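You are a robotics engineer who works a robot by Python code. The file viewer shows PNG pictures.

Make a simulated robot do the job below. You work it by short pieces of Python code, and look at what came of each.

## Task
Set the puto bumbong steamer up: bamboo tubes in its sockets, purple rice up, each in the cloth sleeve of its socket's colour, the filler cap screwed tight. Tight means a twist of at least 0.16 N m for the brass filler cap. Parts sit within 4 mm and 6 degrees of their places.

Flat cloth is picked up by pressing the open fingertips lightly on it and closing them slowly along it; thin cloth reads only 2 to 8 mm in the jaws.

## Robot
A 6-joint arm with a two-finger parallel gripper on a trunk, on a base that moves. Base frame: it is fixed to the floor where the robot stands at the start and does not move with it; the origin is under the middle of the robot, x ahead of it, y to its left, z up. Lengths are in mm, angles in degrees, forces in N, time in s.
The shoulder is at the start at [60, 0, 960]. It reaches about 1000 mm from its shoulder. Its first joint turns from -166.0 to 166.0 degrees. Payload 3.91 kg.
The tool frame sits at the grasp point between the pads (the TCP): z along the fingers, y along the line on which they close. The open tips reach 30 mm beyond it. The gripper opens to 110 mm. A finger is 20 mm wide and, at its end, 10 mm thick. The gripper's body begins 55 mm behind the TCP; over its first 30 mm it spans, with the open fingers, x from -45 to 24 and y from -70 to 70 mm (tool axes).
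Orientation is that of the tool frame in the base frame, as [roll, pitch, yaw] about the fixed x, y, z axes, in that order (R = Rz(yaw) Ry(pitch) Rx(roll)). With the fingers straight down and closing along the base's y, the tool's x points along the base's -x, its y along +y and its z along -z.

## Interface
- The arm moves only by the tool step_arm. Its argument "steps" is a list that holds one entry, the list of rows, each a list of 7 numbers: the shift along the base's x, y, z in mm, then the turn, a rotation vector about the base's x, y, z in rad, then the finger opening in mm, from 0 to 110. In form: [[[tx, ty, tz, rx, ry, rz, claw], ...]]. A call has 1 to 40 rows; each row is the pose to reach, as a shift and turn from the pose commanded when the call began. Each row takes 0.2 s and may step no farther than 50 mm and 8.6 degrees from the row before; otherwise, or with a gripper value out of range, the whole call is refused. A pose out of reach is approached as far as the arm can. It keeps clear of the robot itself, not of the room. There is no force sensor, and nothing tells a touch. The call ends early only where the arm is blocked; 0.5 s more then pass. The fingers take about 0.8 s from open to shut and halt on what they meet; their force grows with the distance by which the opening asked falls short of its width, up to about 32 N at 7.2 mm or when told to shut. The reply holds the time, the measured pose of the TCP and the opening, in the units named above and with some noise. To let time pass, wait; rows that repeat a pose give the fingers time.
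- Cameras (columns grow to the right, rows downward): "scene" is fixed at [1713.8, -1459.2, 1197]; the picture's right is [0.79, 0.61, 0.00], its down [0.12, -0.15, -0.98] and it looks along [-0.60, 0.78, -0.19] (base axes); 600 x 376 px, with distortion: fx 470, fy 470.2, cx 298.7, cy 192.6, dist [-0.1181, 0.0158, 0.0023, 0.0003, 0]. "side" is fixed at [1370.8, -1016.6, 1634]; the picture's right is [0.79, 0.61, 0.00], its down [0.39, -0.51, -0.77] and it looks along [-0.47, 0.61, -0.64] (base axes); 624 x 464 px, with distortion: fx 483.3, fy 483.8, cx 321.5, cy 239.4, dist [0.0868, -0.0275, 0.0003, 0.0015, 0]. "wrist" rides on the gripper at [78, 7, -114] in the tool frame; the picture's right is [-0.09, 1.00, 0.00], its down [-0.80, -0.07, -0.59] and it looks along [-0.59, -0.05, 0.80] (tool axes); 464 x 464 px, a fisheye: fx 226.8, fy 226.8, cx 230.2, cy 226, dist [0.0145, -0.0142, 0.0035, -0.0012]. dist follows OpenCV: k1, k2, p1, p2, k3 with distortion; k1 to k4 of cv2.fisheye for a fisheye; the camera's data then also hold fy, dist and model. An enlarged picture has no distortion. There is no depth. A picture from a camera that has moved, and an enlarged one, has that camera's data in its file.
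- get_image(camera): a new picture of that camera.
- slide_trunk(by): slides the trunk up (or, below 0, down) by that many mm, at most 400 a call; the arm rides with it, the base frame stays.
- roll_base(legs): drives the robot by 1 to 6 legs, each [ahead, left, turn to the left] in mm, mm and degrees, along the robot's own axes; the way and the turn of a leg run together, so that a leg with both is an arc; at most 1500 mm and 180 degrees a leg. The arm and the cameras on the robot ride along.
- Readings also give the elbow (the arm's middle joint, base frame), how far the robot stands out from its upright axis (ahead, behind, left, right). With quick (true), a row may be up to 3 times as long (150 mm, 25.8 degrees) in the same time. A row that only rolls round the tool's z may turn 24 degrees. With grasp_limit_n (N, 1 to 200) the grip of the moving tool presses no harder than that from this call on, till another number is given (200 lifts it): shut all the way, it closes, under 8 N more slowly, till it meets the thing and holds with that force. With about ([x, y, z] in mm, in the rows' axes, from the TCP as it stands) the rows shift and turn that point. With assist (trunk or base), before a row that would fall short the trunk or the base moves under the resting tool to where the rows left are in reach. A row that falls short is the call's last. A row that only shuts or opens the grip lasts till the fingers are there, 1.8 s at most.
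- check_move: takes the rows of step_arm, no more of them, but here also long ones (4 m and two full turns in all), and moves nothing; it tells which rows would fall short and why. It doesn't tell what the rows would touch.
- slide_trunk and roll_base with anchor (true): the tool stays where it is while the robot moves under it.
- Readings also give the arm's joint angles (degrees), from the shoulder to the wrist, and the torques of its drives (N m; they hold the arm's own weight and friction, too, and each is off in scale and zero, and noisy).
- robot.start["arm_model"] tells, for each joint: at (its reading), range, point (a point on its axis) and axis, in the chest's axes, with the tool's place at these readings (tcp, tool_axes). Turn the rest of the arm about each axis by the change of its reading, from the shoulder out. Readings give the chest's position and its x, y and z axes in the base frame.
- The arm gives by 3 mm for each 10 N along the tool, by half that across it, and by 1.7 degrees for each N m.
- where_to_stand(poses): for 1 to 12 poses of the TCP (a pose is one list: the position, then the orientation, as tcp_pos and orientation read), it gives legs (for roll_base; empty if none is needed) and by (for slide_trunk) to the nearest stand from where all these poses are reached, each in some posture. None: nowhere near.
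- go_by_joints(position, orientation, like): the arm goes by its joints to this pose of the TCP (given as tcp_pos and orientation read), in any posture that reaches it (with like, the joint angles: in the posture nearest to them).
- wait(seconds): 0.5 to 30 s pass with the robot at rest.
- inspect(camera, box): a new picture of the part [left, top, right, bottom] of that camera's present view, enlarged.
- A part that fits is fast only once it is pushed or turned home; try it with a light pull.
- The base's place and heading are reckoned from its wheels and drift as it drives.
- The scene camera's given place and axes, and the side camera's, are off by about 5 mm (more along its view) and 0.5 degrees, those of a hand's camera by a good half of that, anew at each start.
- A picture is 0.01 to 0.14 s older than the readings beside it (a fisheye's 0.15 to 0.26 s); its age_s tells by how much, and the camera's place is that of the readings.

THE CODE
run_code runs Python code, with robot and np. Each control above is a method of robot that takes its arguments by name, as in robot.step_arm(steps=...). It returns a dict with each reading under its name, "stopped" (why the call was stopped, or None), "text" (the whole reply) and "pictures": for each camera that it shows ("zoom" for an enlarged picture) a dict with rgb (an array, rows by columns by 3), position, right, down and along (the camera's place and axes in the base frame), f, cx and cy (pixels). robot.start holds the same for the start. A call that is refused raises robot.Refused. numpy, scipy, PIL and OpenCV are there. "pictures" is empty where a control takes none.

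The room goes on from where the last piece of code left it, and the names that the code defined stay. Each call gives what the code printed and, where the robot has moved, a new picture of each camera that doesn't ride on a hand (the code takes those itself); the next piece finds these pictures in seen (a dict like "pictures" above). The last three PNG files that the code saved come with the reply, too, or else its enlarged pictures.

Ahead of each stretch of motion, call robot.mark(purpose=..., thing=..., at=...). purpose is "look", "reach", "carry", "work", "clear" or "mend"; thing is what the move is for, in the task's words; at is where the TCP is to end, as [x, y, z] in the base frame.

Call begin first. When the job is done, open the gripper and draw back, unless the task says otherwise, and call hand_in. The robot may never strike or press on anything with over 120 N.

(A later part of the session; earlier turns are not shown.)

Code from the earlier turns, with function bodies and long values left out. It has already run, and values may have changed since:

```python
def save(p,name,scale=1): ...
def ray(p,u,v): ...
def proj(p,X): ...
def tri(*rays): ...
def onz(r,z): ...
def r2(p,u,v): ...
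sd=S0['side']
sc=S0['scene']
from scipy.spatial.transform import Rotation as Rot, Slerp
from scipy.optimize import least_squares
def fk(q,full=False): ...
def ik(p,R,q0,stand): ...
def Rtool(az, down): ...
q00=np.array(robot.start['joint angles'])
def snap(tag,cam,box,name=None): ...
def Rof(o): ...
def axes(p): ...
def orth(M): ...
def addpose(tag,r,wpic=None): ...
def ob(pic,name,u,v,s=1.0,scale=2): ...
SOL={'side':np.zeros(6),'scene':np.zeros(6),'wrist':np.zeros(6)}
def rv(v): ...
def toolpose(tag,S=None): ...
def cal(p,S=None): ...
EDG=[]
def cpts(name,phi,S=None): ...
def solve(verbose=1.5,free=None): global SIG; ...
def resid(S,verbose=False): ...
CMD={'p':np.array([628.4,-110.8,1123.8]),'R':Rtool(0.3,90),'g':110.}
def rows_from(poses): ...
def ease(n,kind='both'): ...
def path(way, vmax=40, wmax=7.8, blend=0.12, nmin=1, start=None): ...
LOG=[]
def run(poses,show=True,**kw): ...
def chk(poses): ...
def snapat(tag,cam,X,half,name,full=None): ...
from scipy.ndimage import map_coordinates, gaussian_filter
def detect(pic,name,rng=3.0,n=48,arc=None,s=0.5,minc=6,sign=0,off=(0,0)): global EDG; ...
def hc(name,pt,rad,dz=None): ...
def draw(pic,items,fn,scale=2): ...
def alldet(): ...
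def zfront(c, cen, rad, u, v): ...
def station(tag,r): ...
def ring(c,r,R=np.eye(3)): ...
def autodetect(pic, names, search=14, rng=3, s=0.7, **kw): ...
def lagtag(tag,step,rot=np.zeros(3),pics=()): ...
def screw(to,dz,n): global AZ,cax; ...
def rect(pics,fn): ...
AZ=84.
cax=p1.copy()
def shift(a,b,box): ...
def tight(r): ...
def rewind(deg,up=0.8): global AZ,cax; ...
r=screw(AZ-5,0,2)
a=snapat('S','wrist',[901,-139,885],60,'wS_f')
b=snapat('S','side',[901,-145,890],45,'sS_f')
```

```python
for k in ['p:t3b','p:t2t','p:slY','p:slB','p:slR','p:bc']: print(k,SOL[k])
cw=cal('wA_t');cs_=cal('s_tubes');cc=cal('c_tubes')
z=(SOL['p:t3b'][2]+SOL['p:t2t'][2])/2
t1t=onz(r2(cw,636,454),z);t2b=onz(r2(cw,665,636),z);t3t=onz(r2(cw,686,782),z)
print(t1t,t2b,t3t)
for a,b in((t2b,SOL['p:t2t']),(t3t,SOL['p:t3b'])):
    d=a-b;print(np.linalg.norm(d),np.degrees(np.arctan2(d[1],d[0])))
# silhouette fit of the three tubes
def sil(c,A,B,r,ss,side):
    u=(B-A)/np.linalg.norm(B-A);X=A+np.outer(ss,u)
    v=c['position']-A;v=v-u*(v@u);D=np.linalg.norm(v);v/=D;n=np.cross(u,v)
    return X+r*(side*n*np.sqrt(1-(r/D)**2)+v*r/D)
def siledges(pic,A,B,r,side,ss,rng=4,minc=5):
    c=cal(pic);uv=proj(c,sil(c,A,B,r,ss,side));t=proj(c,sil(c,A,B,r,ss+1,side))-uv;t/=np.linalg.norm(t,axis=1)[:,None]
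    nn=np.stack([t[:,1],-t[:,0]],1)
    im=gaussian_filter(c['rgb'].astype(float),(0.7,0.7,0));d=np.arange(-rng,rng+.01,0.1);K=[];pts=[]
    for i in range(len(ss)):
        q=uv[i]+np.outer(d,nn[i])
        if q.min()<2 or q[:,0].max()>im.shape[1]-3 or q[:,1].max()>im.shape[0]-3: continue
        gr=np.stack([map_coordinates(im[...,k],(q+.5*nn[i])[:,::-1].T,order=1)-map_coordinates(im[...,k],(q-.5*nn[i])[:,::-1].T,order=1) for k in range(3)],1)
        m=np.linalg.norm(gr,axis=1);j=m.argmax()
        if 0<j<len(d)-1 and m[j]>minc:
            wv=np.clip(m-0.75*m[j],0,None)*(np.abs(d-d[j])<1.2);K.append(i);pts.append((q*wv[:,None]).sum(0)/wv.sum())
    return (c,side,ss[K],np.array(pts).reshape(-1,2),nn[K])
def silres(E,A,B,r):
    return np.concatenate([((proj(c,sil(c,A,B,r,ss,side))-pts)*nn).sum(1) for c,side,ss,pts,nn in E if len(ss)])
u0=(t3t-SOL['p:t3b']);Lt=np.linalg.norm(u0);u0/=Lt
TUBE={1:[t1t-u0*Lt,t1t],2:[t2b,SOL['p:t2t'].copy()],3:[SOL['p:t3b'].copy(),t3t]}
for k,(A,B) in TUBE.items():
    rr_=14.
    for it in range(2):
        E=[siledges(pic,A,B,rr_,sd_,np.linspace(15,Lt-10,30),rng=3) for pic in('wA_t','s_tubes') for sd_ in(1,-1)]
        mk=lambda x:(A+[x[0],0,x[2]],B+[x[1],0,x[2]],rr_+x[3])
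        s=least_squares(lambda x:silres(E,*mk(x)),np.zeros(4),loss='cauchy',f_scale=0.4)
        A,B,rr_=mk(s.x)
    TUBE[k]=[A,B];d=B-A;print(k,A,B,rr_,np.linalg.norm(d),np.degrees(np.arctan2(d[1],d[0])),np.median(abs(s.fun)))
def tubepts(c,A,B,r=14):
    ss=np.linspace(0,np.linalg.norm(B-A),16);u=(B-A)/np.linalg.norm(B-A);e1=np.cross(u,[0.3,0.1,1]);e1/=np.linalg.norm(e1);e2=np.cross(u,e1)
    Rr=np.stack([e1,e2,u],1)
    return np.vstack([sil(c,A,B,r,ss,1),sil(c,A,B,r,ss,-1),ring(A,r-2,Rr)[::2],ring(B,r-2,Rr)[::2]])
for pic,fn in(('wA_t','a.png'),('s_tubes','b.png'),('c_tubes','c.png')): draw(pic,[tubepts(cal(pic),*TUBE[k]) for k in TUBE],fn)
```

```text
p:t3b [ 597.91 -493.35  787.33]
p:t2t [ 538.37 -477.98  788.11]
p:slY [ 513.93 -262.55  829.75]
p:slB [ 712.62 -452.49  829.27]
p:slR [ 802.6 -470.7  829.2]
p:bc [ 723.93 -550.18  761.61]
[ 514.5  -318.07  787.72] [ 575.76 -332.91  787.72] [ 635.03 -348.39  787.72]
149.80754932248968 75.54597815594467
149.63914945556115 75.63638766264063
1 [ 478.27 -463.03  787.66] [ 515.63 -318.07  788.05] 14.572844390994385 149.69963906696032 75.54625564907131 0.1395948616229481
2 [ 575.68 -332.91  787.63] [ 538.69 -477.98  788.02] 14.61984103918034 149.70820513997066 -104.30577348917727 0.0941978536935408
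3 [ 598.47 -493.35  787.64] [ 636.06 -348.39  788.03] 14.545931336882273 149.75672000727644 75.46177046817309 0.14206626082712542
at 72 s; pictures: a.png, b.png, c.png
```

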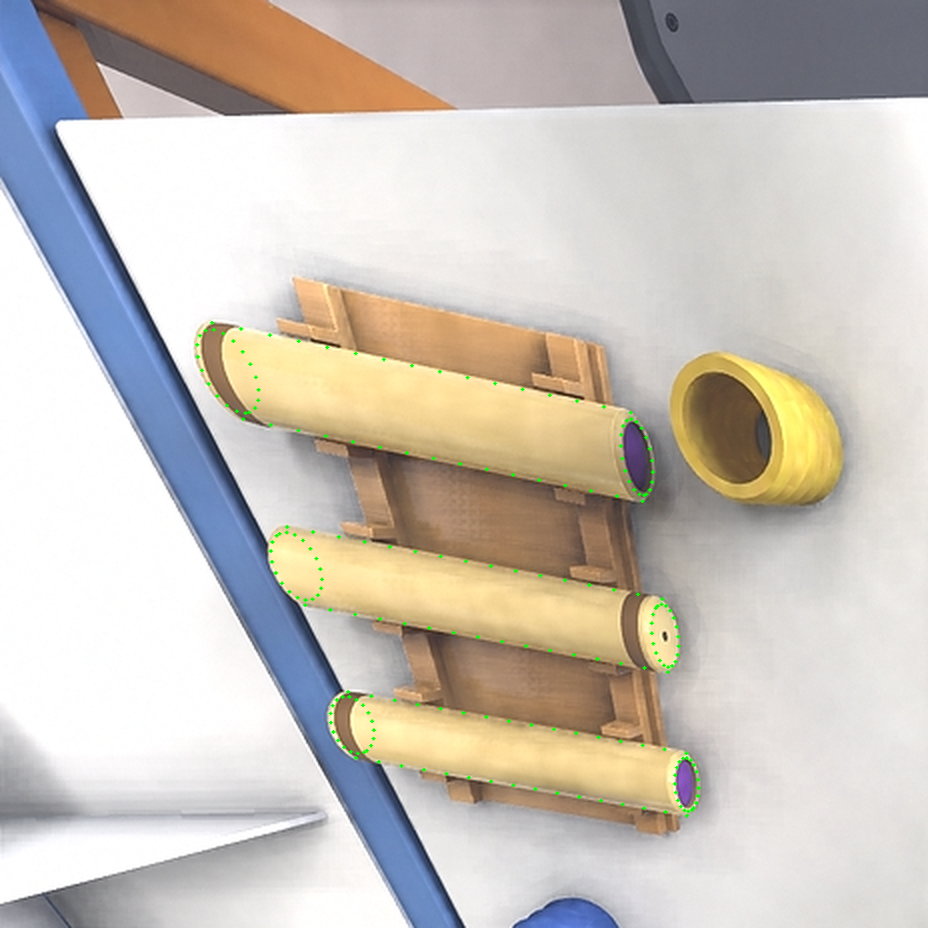

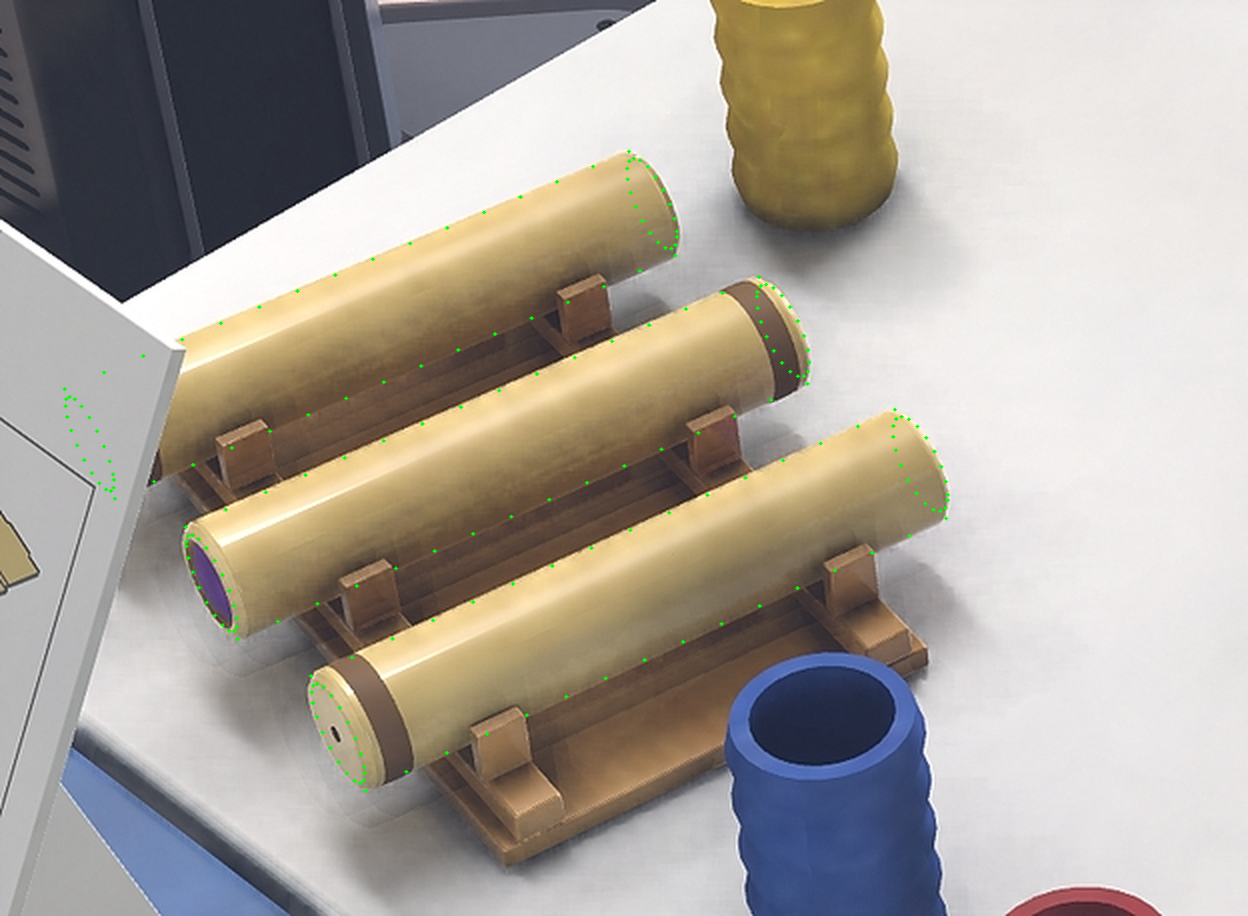

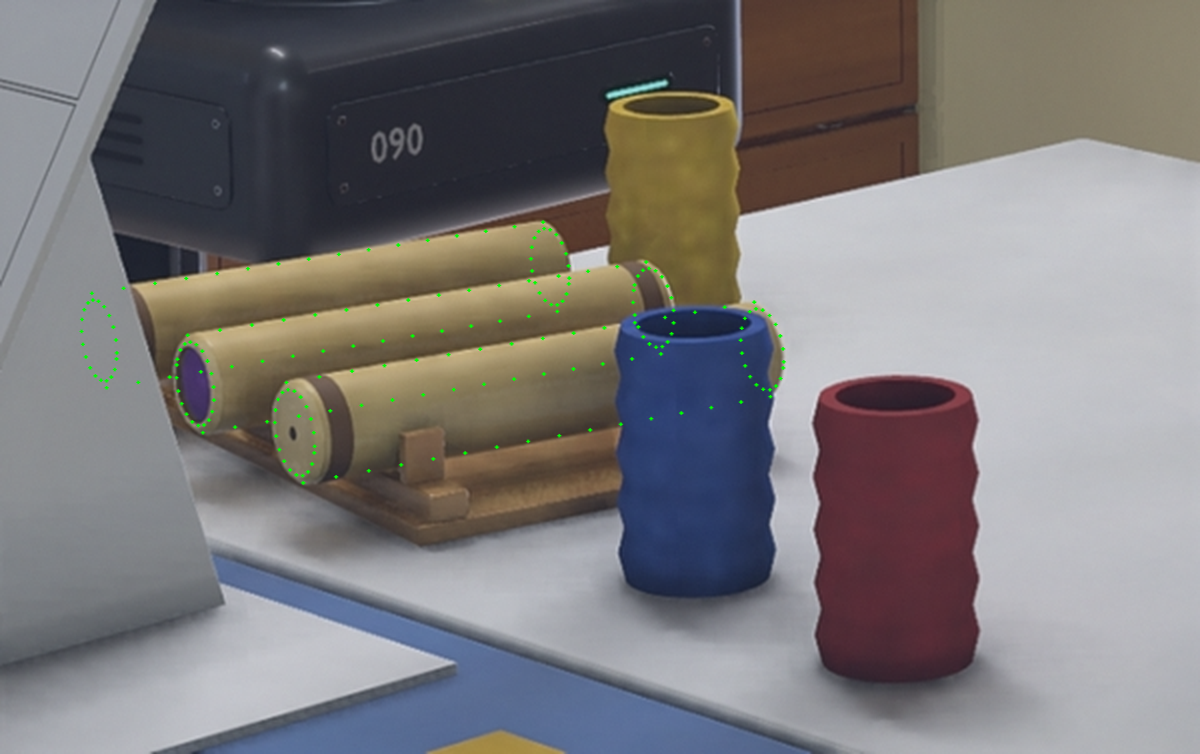

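```python
sdc=dict(sd,cam='side',tag='0');scc=dict(sc,cam='scene',tag='0');sdc=cal(sdc);scc=cal(scc)
cTR=tri(ray(sdc,190,235),ray(scc,199,164))[0];cTL=tri(ray(sdc,82,161),ray(scc,127,153))[0];cBR=tri(ray(sdc,152,363),ray(scc,162,268))[0]
wTL=tri(r2(cal('sH_f'),792,628),r2(cal('cH_f'),659,37))[0];wBL=np.array([1052,-177,762.])
print(cTR,cTL,cBR,wTL)
print('support foot',tri(r2(cal('wA_t'),326,817),r2(cal('c_tubes'),224,603)), 'plate',tri(r2(cal('s_tubes'),506,850),r2(cal('c_tubes'),421,533)))
def grid(a,u,v,n,m): return (a+np.linspace(0,1,n)[:,None,None]*u+np.linspace(0,1,m)[None,:,None]*v).reshape(-1,3)
from scipy.spatial import cKDTree
ux=cTL-cTR
def tripts(a,b,c,n=25): return np.array([a+(b-a)*i/n+(c-a)*j/n for i in range(n+1) for j in range(n+1-i)])
bcn=SOL['p:bc']
cake=np.vstack([grid(cBR,ux,cTR-cBR,60,45)]+[tripts(cBR+ux*f,cBR+ux*f+(cTR-cBR)*0.8,bcn+ux*f) for f in(0.14,0.2,0.8,0.86)])
white=np.vstack([grid(wBL,np.array([415,-74,0.]),wTL-wBL,60,45),tripts(wBL+[75,-13,0],wBL+[75,-13,0]+(wTL-wBL)*.8,np.array([1090,-370,760.]))])
KD={'cake':cKDTree(cake),'white':cKDTree(white)}
def dcyl(X,c,r,z0,z1):
    dr=np.hypot(X[:,0]-c[0],X[:,1]-c[1])-r;dz=np.maximum(z0-X[:,2],X[:,2]-z1)
    return np.hypot(np.maximum(dr,0),np.maximum(dz,0))+np.minimum(np.maximum(dr,dz),0)
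def dseg(X,A,B,r):
    u=(B-A);L=np.linalg.norm(u);u=u/L;s=(X-A)@u;dr=np.linalg.norm(X-A-np.outer(s,u),axis=1)-r;dz=np.maximum(-s,s-L)
    return np.hypot(np.maximum(dr,0),np.maximum(dz,0))+np.minimum(np.maximum(dr,dz),0)
OB={'table':lambda X:X[:,2]-759.5,'steamer':lambda X:dcyl(X,(896,-215),98,760,868),'cap':lambda X:dcyl(X,SOL['p:neck'],16,868,890),
    'cake':lambda X:KD['cake'].query(X)[0]-3,'white':lambda X:KD['white'].query(X)[0]-3}
for k in 'BYR':
    OB['sock'+k]=lambda X,k=k:dcyl(X,SOL['p:sock'+k],19,868,896)
    OB['sl'+k]=lambda X,k=k:dcyl(X,SOL['p:sl'+k],21.5,760,829.5)
for k in TUBE: OB['tube%d'%k]=lambda X,k=k:dseg(X,TUBE[k][0],TUBE[k][1],14.5)
def boxpts(lo,hi,st=8):
    ax=[np.linspace(l,h,max(2,int((h-l)/st)+1)) for l,h in zip(lo,hi)];G=np.stack(np.meshgrid(*ax,indexing='ij'),-1).reshape(-1,3)
    return G[((G==lo)|(G==hi)).any(1)]
def handpts(g):
    h=g/2;B=[boxpts((-24,-70,-105),(24,70,-55)),boxpts((-45,-20,-105),(-20,20,-60)),boxpts((60,-12,-150),(108,26,-100))]
    for s_ in(1,-1):
        y=sorted([s_*h,s_*(h+10)]);B.append(boxpts((-10,y[0],0),(10,y[1],30),4))
        y=sorted([s_*h,s_*(h+16)]);B.append(boxpts((-11,y[0],-55),(11,y[1],2),5))
    a=np.linspace(0,2*np.pi,20,endpoint=False)
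    for z_,r_ in((-110,40),(-130,40),(-150,42),(-175,52),(-205,60),(-235,52),(-255,30)): B.append(np.stack([r_*np.cos(a),r_*np.sin(a),0*a+z_],1))
    return np.vstack(B)
STAND=(202.2,-204.5,0.3,959.5)
def clear(poses,held=None,skip=(),hskip=(),q0=None,gw=None):
    mins={};hm={};q=np.array(q0 if q0 is not None else LOG[-1][1]['joint angles']);Q=[]
    for i,(p,R,g) in enumerate(poses):
        X=p+handpts(gw or g)@R.T
        q,e=ik(p,R,q,STAND);Q.append(q)
        if e>1: print('ik fail',i,e)
        T,Rt,pts=fk(q,True);el=np.array(pts[3])+np.array(STAND)[[0,1,3]];wr=np.array(pts[5])+np.array(STAND)[[0,1,3]];mid=np.array(pts[4])+np.array(STAND)[[0,1,3]]
        FA=np.vstack([np.linspace(el,mid,5),np.linspace(mid,wr,10)])
        for k,f in OB.items():
            if k in skip: continue
            d=min(f(X).min(),f(FA).min()-48)
            if d<mins.get(k,(1e9,))[0]: mins[k]=(round(float(d),1),i)
            if held is not None and k not in hskip:
                d=f(p+held@R.T).min()
                if d<hm.get(k,(1e9,))[0]: hm[k]=(round(float(d),1),i)
    Q=np.array(Q)
    print('n',len(poses),'hand',{k:v for k,v in mins.items() if v[0]<45},'held',{k:v for k,v in hm.items() if v[0]<45})
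    print('  q min',Q.min(0).round(),'max',Q.max(0).round(),'step',np.abs(np.diff(Q,axis=0)).max(0).round(),'end',Q[-1].round())
    return Q[-1]
ZT=12.5;SG=85.
OFF=np.array([0.7,-0.8,0.2])   # actual minus commanded
def grasp(k,al):
    A,B=TUBE[k];u=(B-A)/np.linalg.norm(B-A);az=np.degrees(np.arctan2(u[1],u[0]));R=Rtool(az,90+al)
    return A+u*SG-R[:,2]*ZT-OFF,R
def tubeheld(al):
    b=np.array([np.cos(np.radians(al)),0,np.sin(np.radians(al))]);c=np.array([0,0,ZT]);e1=np.array([0,1,0.]);Rr=np.stack([e1,np.cross(b,e1),b],1)
    return np.vstack([ring(c+b*s_,14.5,Rr)[::3] for s_ in np.linspace(SG-150,SG,16)])
def over(k,az,al,h):
    R=Rtool(az,al);return SOL['p:sock'+k]+[0,0,h+SG]-R[:,2]*ZT-OFF,R
pg,Rg=grasp(3,30)
ps1=[(CMD['p'],CMD['R'],46.)]+path([(CMD['p']+[0,0,55],CMD['R'],46),(pg-Rg[:,2]*30+[0,0,75],Rg,46),(pg,Rg,46)],start=(CMD['p'],CMD['R'],46))
q=clear(ps1)
po,Ro=over('R',40,30,12)
ps2=path([(pg+[0,0,55],Rg,0),(po+[-60,-45,12],Ro,0),(po,Ro,0)],start=(pg,Rg,0))
q=clear(ps2,tubeheld(30),skip=['tube3'],q0=q,gw=29)
for k,al,s_,az in((1,30,'B',40),(2,20,'Y',-45),(2,30,'Y',-45)):
    pg_,Rg_=grasp(k,al);print(k,al);q=clear([(pg_-Rg_[:,2]*30+[0,0,75],Rg_,46),(pg_,Rg_,46)],q0=q00)
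    po_,Ro_=over(s_,az,al,12)
    q=clear(path([(pg_+[0,0,55],Rg_,0),(po_+[-60,-45,12],Ro_,0),(po_,Ro_,0)],start=(pg_,Rg_,0)),tubeheld(al),skip=['tube%d'%k,'tube3'],q0=q,gw=29)
```

```text
[ 716.19 -595.97 1025.43] [ 311.91 -569.82 1027.42] [ 709.15 -738.63  762.48] [1025.99 -317.08 1023.95]
support foot (array([ 641.37, -555.99,  762.58]), [0.3, 0.3]) plate (array([ 633.33, -479.82,  762.31]), [0.3, 0.3])
n 29 hand {'table': (8.0, 28), 'steamer': (2.7, 0), 'cap': (6.9, 2), 'slB': (36.1, 28), 'sockY': (8.5, 10), 'sockR': (42.7, 0), 'tube2': (8.0, 28), 'tube3': (7.6, 26)} held {}
  q min [-11.  31.   0.  52. -53.  39. -52.] max [  9.  53.   0. 115.  -0.  80.  60.] step [2. 3. 0. 4. 4. 4. 8.] end [  9.  43.   0. 115. -53.  39. -37.]
n 22 hand {'table': (14.6, 0), 'slB': (41.3, 0), 'tube2': (17.9, 0)} held {'table': (20.4, 0), 'steamer': (22.2, 13), 'cap': (42.9, 21), 'sockB': (10.7, 15), 'slB': (21.8, 7), 'sockY': (32.8, 16), 'sockR': (11.8, 21), 'tube2': (32.3, 0)}
  q min [  8.  30.   0.  68. -52.  39. -92.] max [ 15.  42.   0. 114.  67.  52. -39.] step [ 2.  2.  0.  4. 10.  2.  6.] end [  9.  40.   0.  68.  66.  46. -87.]
1 30
n 2 hand {'table': (8.0, 1), 'slY': (17.5, 1), 'tube1': (7.6, 1), 'tube2': (9.6, 1)} held {}
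  q min [  2.  18.   0. 130. -77.  31. -45.] max [ 12.  37.   0. 137. -41.  48. -12.] step [10. 20.  0.  7. 36. 17. 32.] end [ 12.  37.   0. 137. -77.  31. -12.]
n 22 hand {'table': (14.7, 0), 'slY': (20.8, 0), 'tube2': (19.4, 0)} held {'table': (20.4, 0), 'steamer': (39.8, 21), 'sockB': (11.8, 21), 'slY': (29.3, 3), 'tube2': (31.8, 6)}
  q min [  7.  21.   0.  74. -73.  31. -98.] max [ 25.  37.   0. 136.  68.  58. -15.] step [ 2.  4.  0.  6. 12.  2. 10.] end [ 18.  37.   0.  74.  67.  52. -94.]
2 20
n 2 hand {'table': (8.3, 1), 'cake': (42.2, 1), 'tube1': (8.5, 1), 'tube2': (7.6, 1), 'tube3': (10.0, 1)} held {}
  q min [ 38.  26.   0. 100.  20.  48.  49.] max [ 39.  39.   0. 104.  25.  64.  55.] step [ 1. 13.  0.  4.  5. 15.  7.] end [ 38.  39.   0. 104.  25.  48.  49.]
n 24 hand {'table': (14.6, 0), 'cake': (36.4, 1), 'tube1': (18.6, 0)} held {'table': (20.1, 0), 'steamer': (39.8, 23), 'cap': (43.7, 23), 'sockY': (11.8, 23), 'tube1': (32.5, 0)}
  q min [ -19.   20.    0.  101. -100.   32.   49.] max [ 38.  38.   0. 117.  25.  58. 141.] step [ 6.  2.  0.  3. 14.  5. 12.] end [-19.  38.   0. 101. -96.  58. 136.]
2 30
n 2 hand {'table': (8.0, 1), 'cake': (15.7, 0), 'tube1': (8.0, 1), 'tube2': (7.6, 1), 'tube3': (9.6, 1)} held {}
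  q min [43. 31.  0. 96. 27. 57. 40.] max [ 44.  42.   0. 100.  32.  71.  48.] step [ 1. 12.  0.  4.  4. 14.  7.] end [ 43.  42.   0. 100.  32.  57.  40.]
n 24 hand {'table': (14.3, 0), 'cake': (6.4, 3), 'tube1': (17.7, 0)} held {'table': (20.1, 0), 'steamer': (39.8, 23), 'cap': (43.7, 23), 'sockY': (11.8, 23), 'tube1': (32.5, 0)}
  q min [-19.  20.   0.  98. -86.  34.  41.] max [ 42.  41.   0. 113.  31.  63. 127.] step [ 6.  3.  0.  3. 13.  5. 10.] end [-19.  36.   0.  98. -83.  52. 124.]
at 72 s; pictures: none, as the robot has not moved
```

```python
def settle(ps,start=None):
    p0,R0,g0=ps[-2] if len(ps)>1 else (CMD['p'],CMD['R'],CMD['g']);p1,R1,g1=ps[-1]
    f=0.9;return ps[:-1]+[(p0+(p1-p0)*f,Slerp([0,1],Rot.from_matrix([R0,R1]))(f).as_matrix(),g1),ps[-1]]
robot.mark(purpose='clear',thing='brass filler cap',at=[901,-139,940])
r=run([(CMD['p'],CMD['R'],46.)]+path([(CMD['p']+[0,0,38],CMD['R'],46)],vmax=20,start=(CMD['p'],CMD['R'],46)))
pg,Rg=grasp(3,30)
robot.mark(purpose='reach',thing='bamboo tube',at=[round(float(v)) for v in pg])
ps=settle(path([(CMD['p']+[-25,-22,25],Rtool(-36,93),46),(pg-Rg[:,2]*30+[0,0,75],Rg,46),(pg,Rg,46)]))
clear(ps)
r=run(ps)
station('T',r)
a=snapat('T','wrist',pg+[0,-15,-10],110,'wT_f')
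b=snapat('T','side',pg,52,'sT_f')
c=snapat('T','side',[896,-205,890],50,'s_steam2');d=snapat('T','scene',[896,-205,890],50,'c_steam2')
save(a,'a.png',2);save(b,'b.png',2);save(c,'c.png',2)
```

```text
t 73.1 tcp [902.1, -137.6, 938.7] err [1.   0.7  0.04] rot err [-0.26  0.3  -0.1 ] grip 46.3 
  q [-11.4, 50.3, 0.0, 52.3, 0.0, 77.5, 60.2] tau [-0.4, -27.49, 0.38, -8.24, -0.88, 0.05, 0.0] chest [202.3, -204.6, 959.2] []
n 28 hand {'table': (8.0, 27), 'steamer': (39.5, 10), 'cap': (21.3, 0), 'slB': (36.1, 27), 'sockY': (19.8, 8), 'tube2': (8.0, 27), 'tube3': (7.6, 24)} held {}
  q min [-11.  30.   0.  53. -53.  39. -52.] max [  9.  50.   0. 115.   2.  82.  59.] step [2. 3. 0. 4. 4. 4. 7.] end [  9.  43.   0. 115. -53.  39. -37.]
t 79.8 tcp [622.0, -405.1, 797.6] err [ 1.33 -0.88 -0.89] rot err [ 0.26  0.2  -0.11] grip 46.3 
  q [9.3, 43.0, 0.0, 114.3, -52.4, 38.7, -38.1] tau [-1.09, -19.62, 0.35, -2.78, -0.39, 0.51, 0.01] chest [201.8, -206.2, 960.1] []
at 80 s; pictures: scene, side, a.png, b.png, c.png
```

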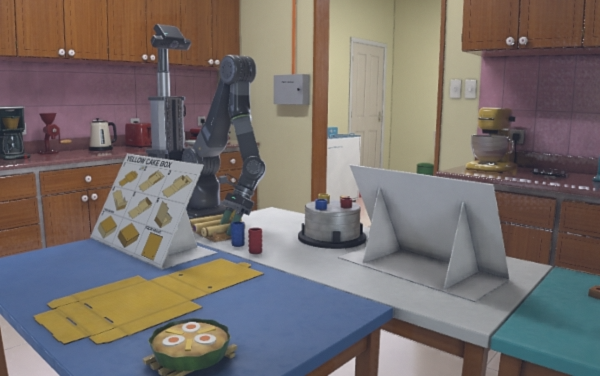

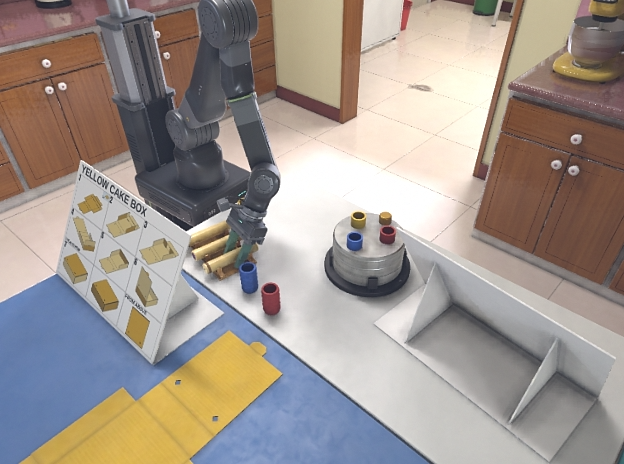

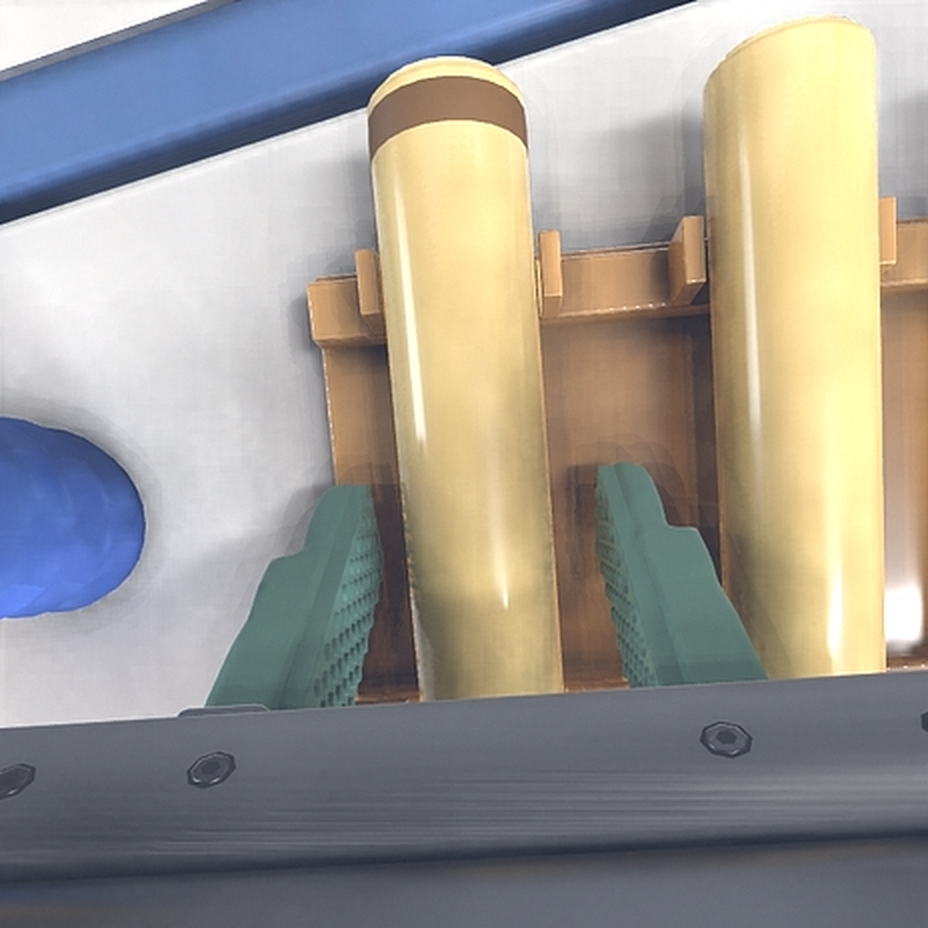

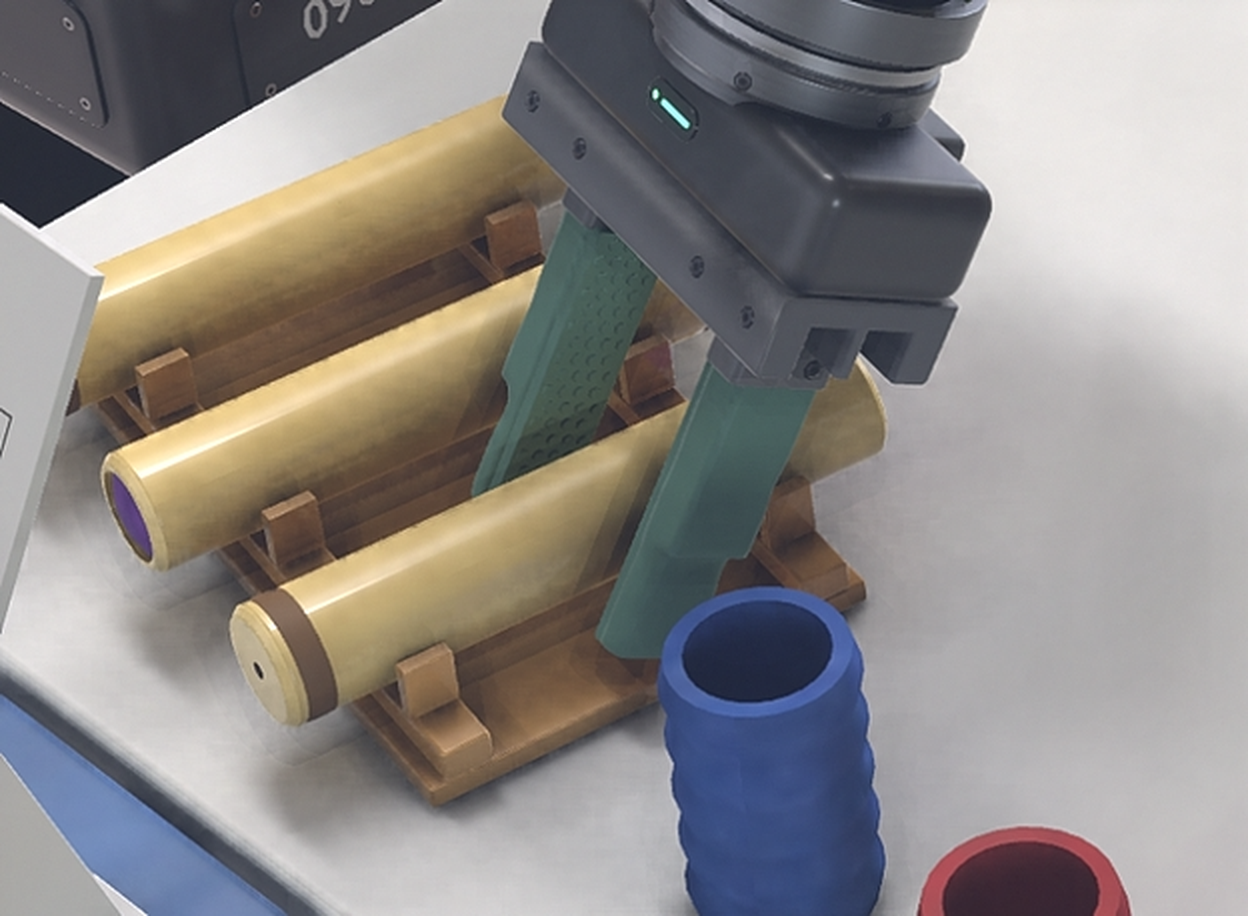

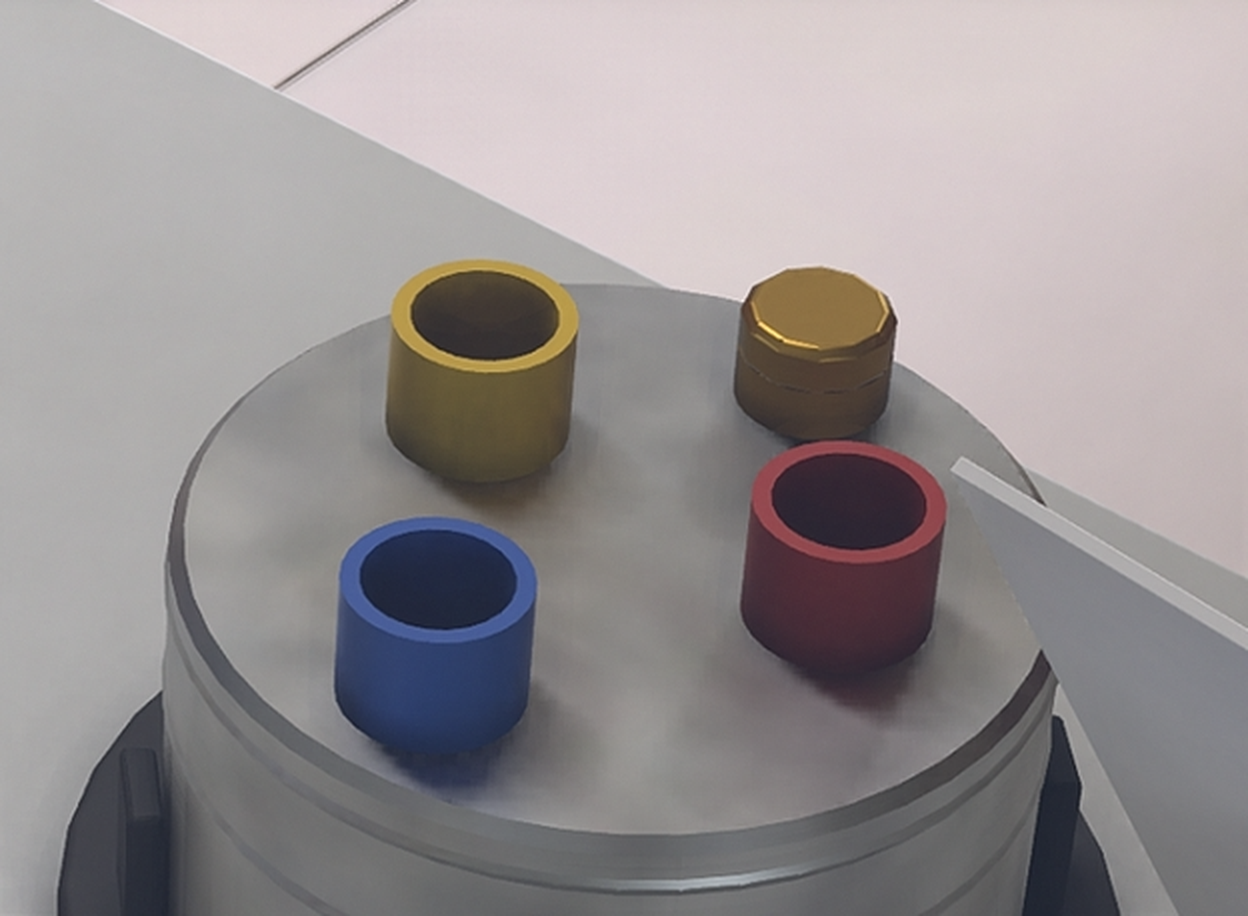

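```python
r=run([(CMD['p'],CMD['R'],0.)])
station('U',r);a=snapat('U','wrist',pg+[0,-15,-10],110,'wU_f')
po,Ro=over('R',40,30,9)
robot.mark(purpose='carry',thing='bamboo tube',at=[round(float(v)) for v in po-[0,0,37]])
ps=settle(path([(pg+[0,0,60],Rg,0),(po+[-50,-38,24],Rtool(42,33),0),(po,Ro,0)],vmax=36,wmax=7))
clear(ps,tubeheld(30),skip=['tube3'],gw=29)
if 26<r['grip_width']<31:
    r=run(ps)
    station('V',r)
    X=SOL['p:sockR']
    a=snapat('V','wrist',X+[0,0,25],75,'wV_f')
    b=snapat('V','side',X+[0,0,55],52,'sV_f')
    c=snapat('V','scene',X+[0,0,60],50,'cV_f')
    save(a,'a.png',2);save(b,'b.png',2);save(c,'c.png',2)
```

```text
t 81.1 tcp [621.9, -404.9, 797.5] err [ 1.23 -0.68 -0.99] rot err [-0.1   0.03 -0.16] grip 27.9 
  q [9.2, 43.1, 0.0, 114.4, -52.9, 38.7, -37.4] tau [-1.15, -18.85, 0.41, -2.31, -0.26, 0.23, -0.02] chest [201.7, -206.2, 960.1] []
n 25 hand {'table': (13.7, 0), 'slB': (40.6, 0), 'tube2': (17.6, 0)} held {'table': (19.5, 0), 'steamer': (25.4, 15), 'cap': (41.7, 24), 'sockB': (18.4, 16), 'slB': (25.6, 8), 'sockY': (37.2, 18), 'sockR': (8.8, 24), 'tube2': (32.2, 0)}
  q min [  8.  30.   0.  68. -52.  39. -88.] max [ 14.  42.   0. 115.  66.  54. -39.] step [1. 2. 0. 4. 8. 2. 5.] end [  9.  41.   0.  68.  66.  46. -88.]
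t 86.4 tcp [933.3, -204.1, 997.1] err [-0.4  -2.31  1.05] rot err [0.36 0.04 0.12] grip 27.9 
  q [9.5, 40.4, 0.0, 68.4, 66.2, 45.9, -87.5] tau [-0.55, -24.39, 0.42, -8.28, 0.47, -0.03, 0.0] chest [202.3, -206.2, 960.1] []
at 86 s; pictures: scene, side, a.png, b.png, c.png
```

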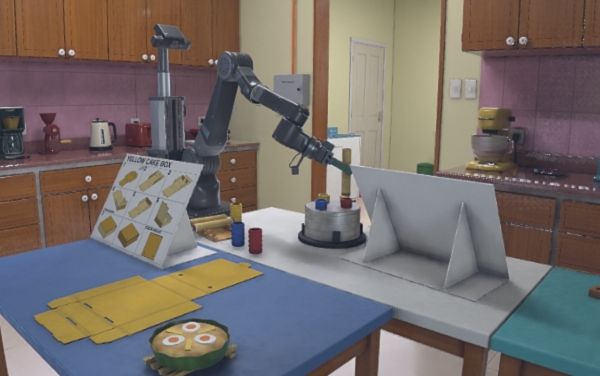

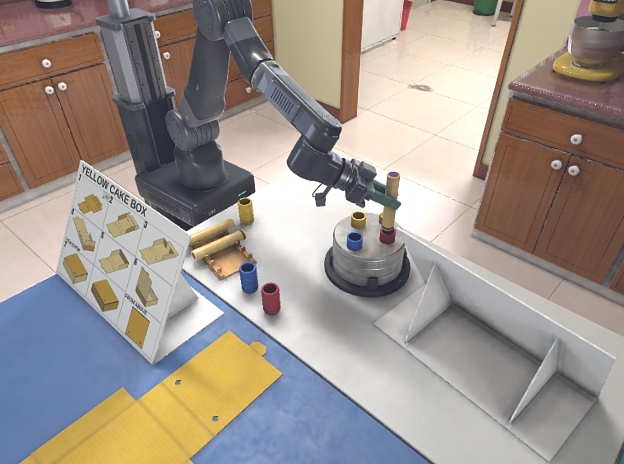

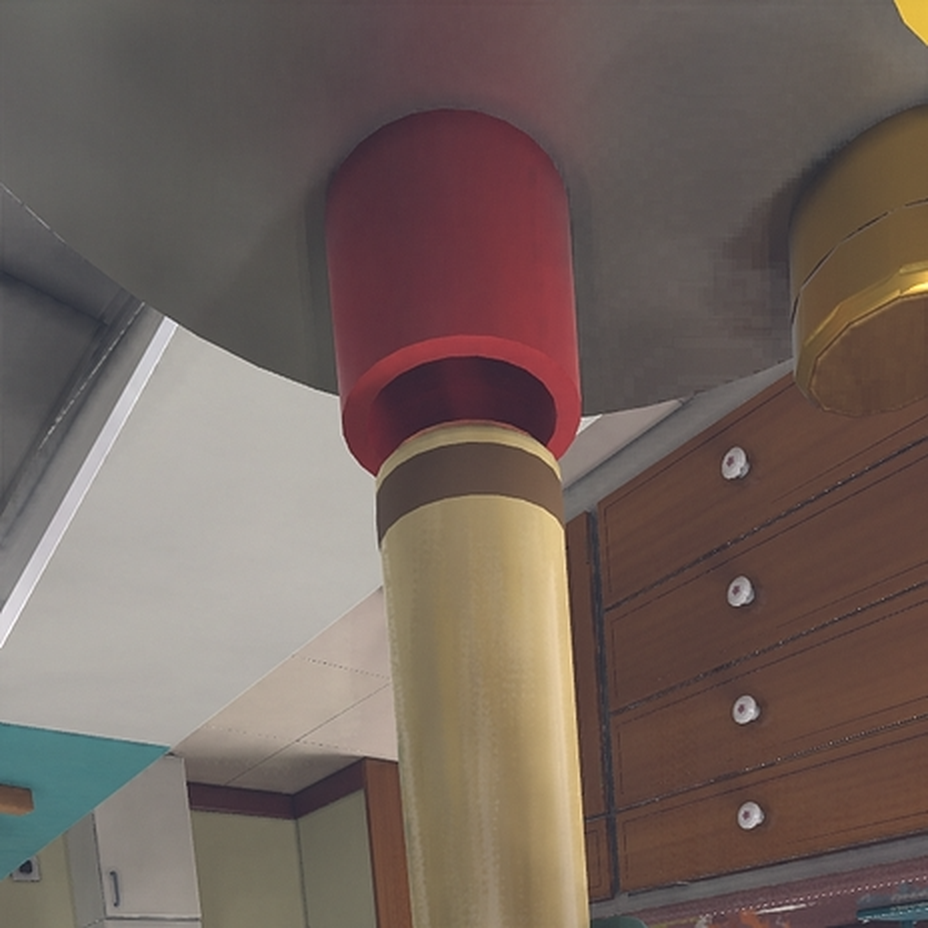

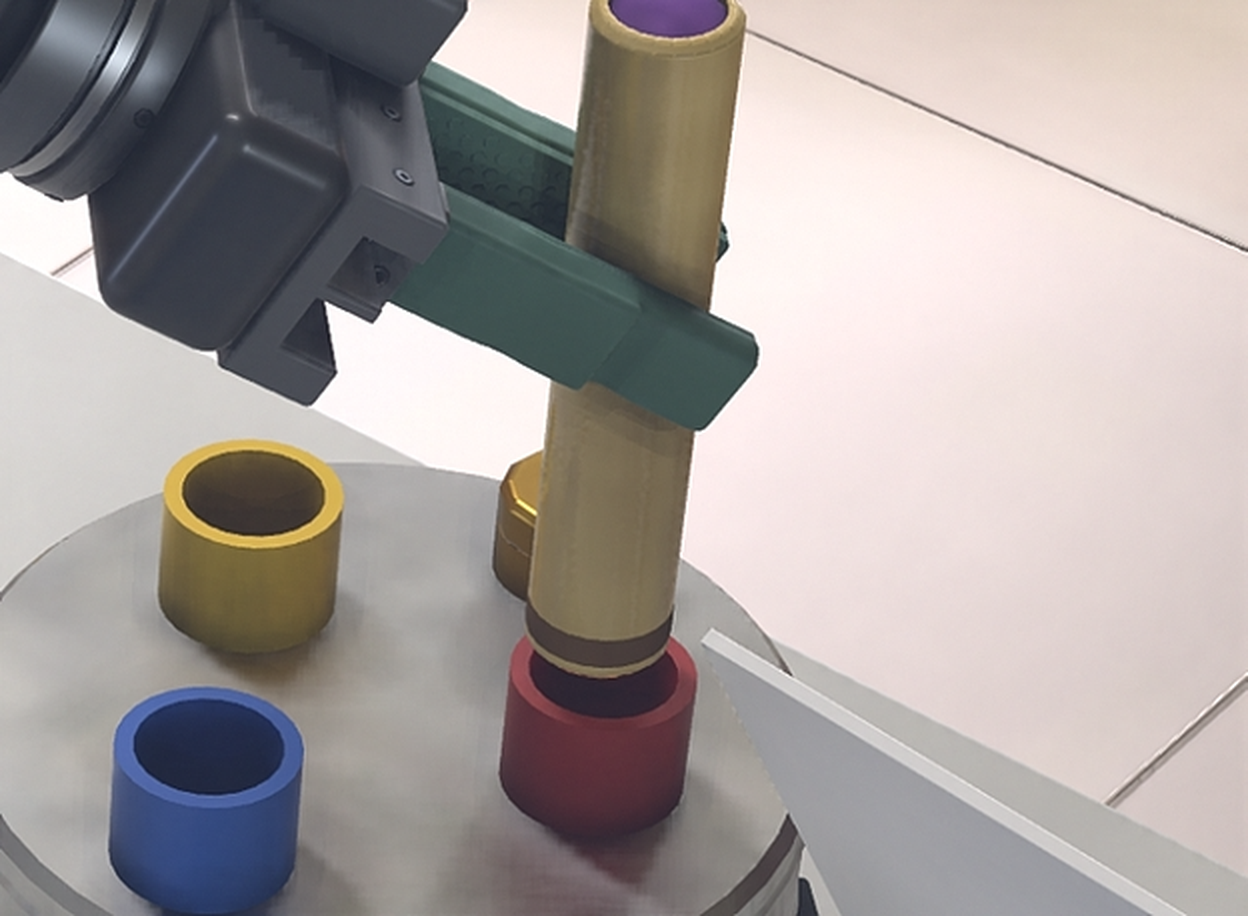

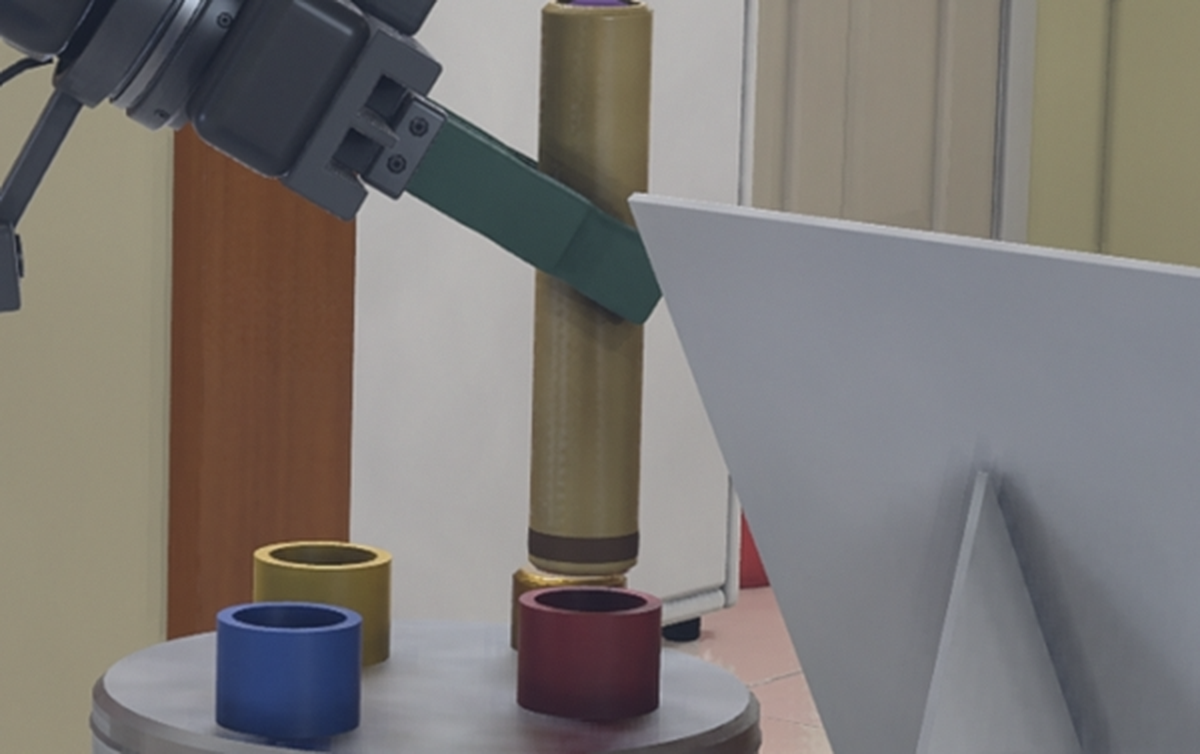

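```python
def shifted(pic,names,search=14,arc=None):
    # calibrated camera whose principal point is shifted so that the given rings lie on their edges
    global EDG
    keep=list(EDG); off,_=autodetect(pic,names,search=search,rng=2.5)
    E=[e for e in EDG if e[0]==pic]; EDG=[e for e in keep if e[0]!=pic]; c=cal(pic)
    f=lambda x:np.concatenate([((proj(c,cpts(e[1],e[2]))+x-e[3])*e[4]).sum(1) for e in E])
    s=least_squares(f,np.array(off,float),loss='cauchy',f_scale=0.4)
    c['cx']+=s.x[0];c['cy']+=s.x[1];c['shift']=s.x;c['fit']=np.median(abs(s.fun));return c
_cal=cal
def cal(p,S=None):
    if isinstance(p,dict) and p.get('done'): return p
    return _cal(p,S)
def fittube(cams,A,B,ranges,r=14.55,rngs=(10,5,2.5)):
    for rng in rngs:
        E=[siledges(c,A,B,r,sd_,np.concatenate([np.linspace(a,b,max(4,int((b-a)/2))) for a,b in rg]),rng=rng,minc=4) for c,rg in zip(cams,ranges) for sd_ in(1,-1)]
        mk=lambda x:(A+[x[0],x[1],0],B+[x[2],x[3],0],r)
        s=least_squares(lambda x:silres(E,*mk(x)),np.zeros(4),loss='cauchy',f_scale=0.5)
        A,B,_=mk(s.x)
    print('  fit med',[round(float(np.median(silres([e],A,B,r))),2) if len(e[2]) else None for e in E],np.median(abs(s.fun)).round(2))
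    return A,B
def drawc(c,items,fn): draw(c,items,fn)
def measure_tube(tag,k,al):
    cams=[]
    for pre in('w','s','c'):
        c=shifted(pre+tag+'_f',['si'+k,'so'+k],search=22 if pre=='w' else 5);c['done']=True;cams.append(c);print(pre,'shift',c['shift'],c['fit'].round(2))
    t,R=toolpose(tag);b=R@[np.cos(np.radians(al)),0,np.sin(np.radians(al))]
    A=t+R[:,2]*ZT+b*SG;B=A-b*150
    A,B=fittube(cams,A,B,[[(5,70)],[(5,55),(105,140)],[(5,65),(115,145)]])
    d=(B-A)/150;print('bottom',A,'rel socket',A-SOL['p:sock'+k],'tilt deg',np.degrees(d[:2]))
    for c,fn in zip(cams,('a.png','b.png','c.png')): draw(c,['si'+k,'so'+k,tubepts(c,A,B,14.55)],fn)
    return A,B
A_,B_=measure_tube('V','R',30)
```

```text
w shift [-2.17  3.78] 0.24
s shift [-0.82 -0.62] 0.09
c shift [-0.17  0.38] 0.25
  fit med [-0.18, 0.1, -0.08, 0.46, -0.52, 0.12] 0.22
bottom [ 940.67 -196.74  905.89] rel socket [-2.02 -1.11  9.89] tilt deg [-0.01 -0.19]
at 86 s; pictures: a.png, b.png, c.png
```

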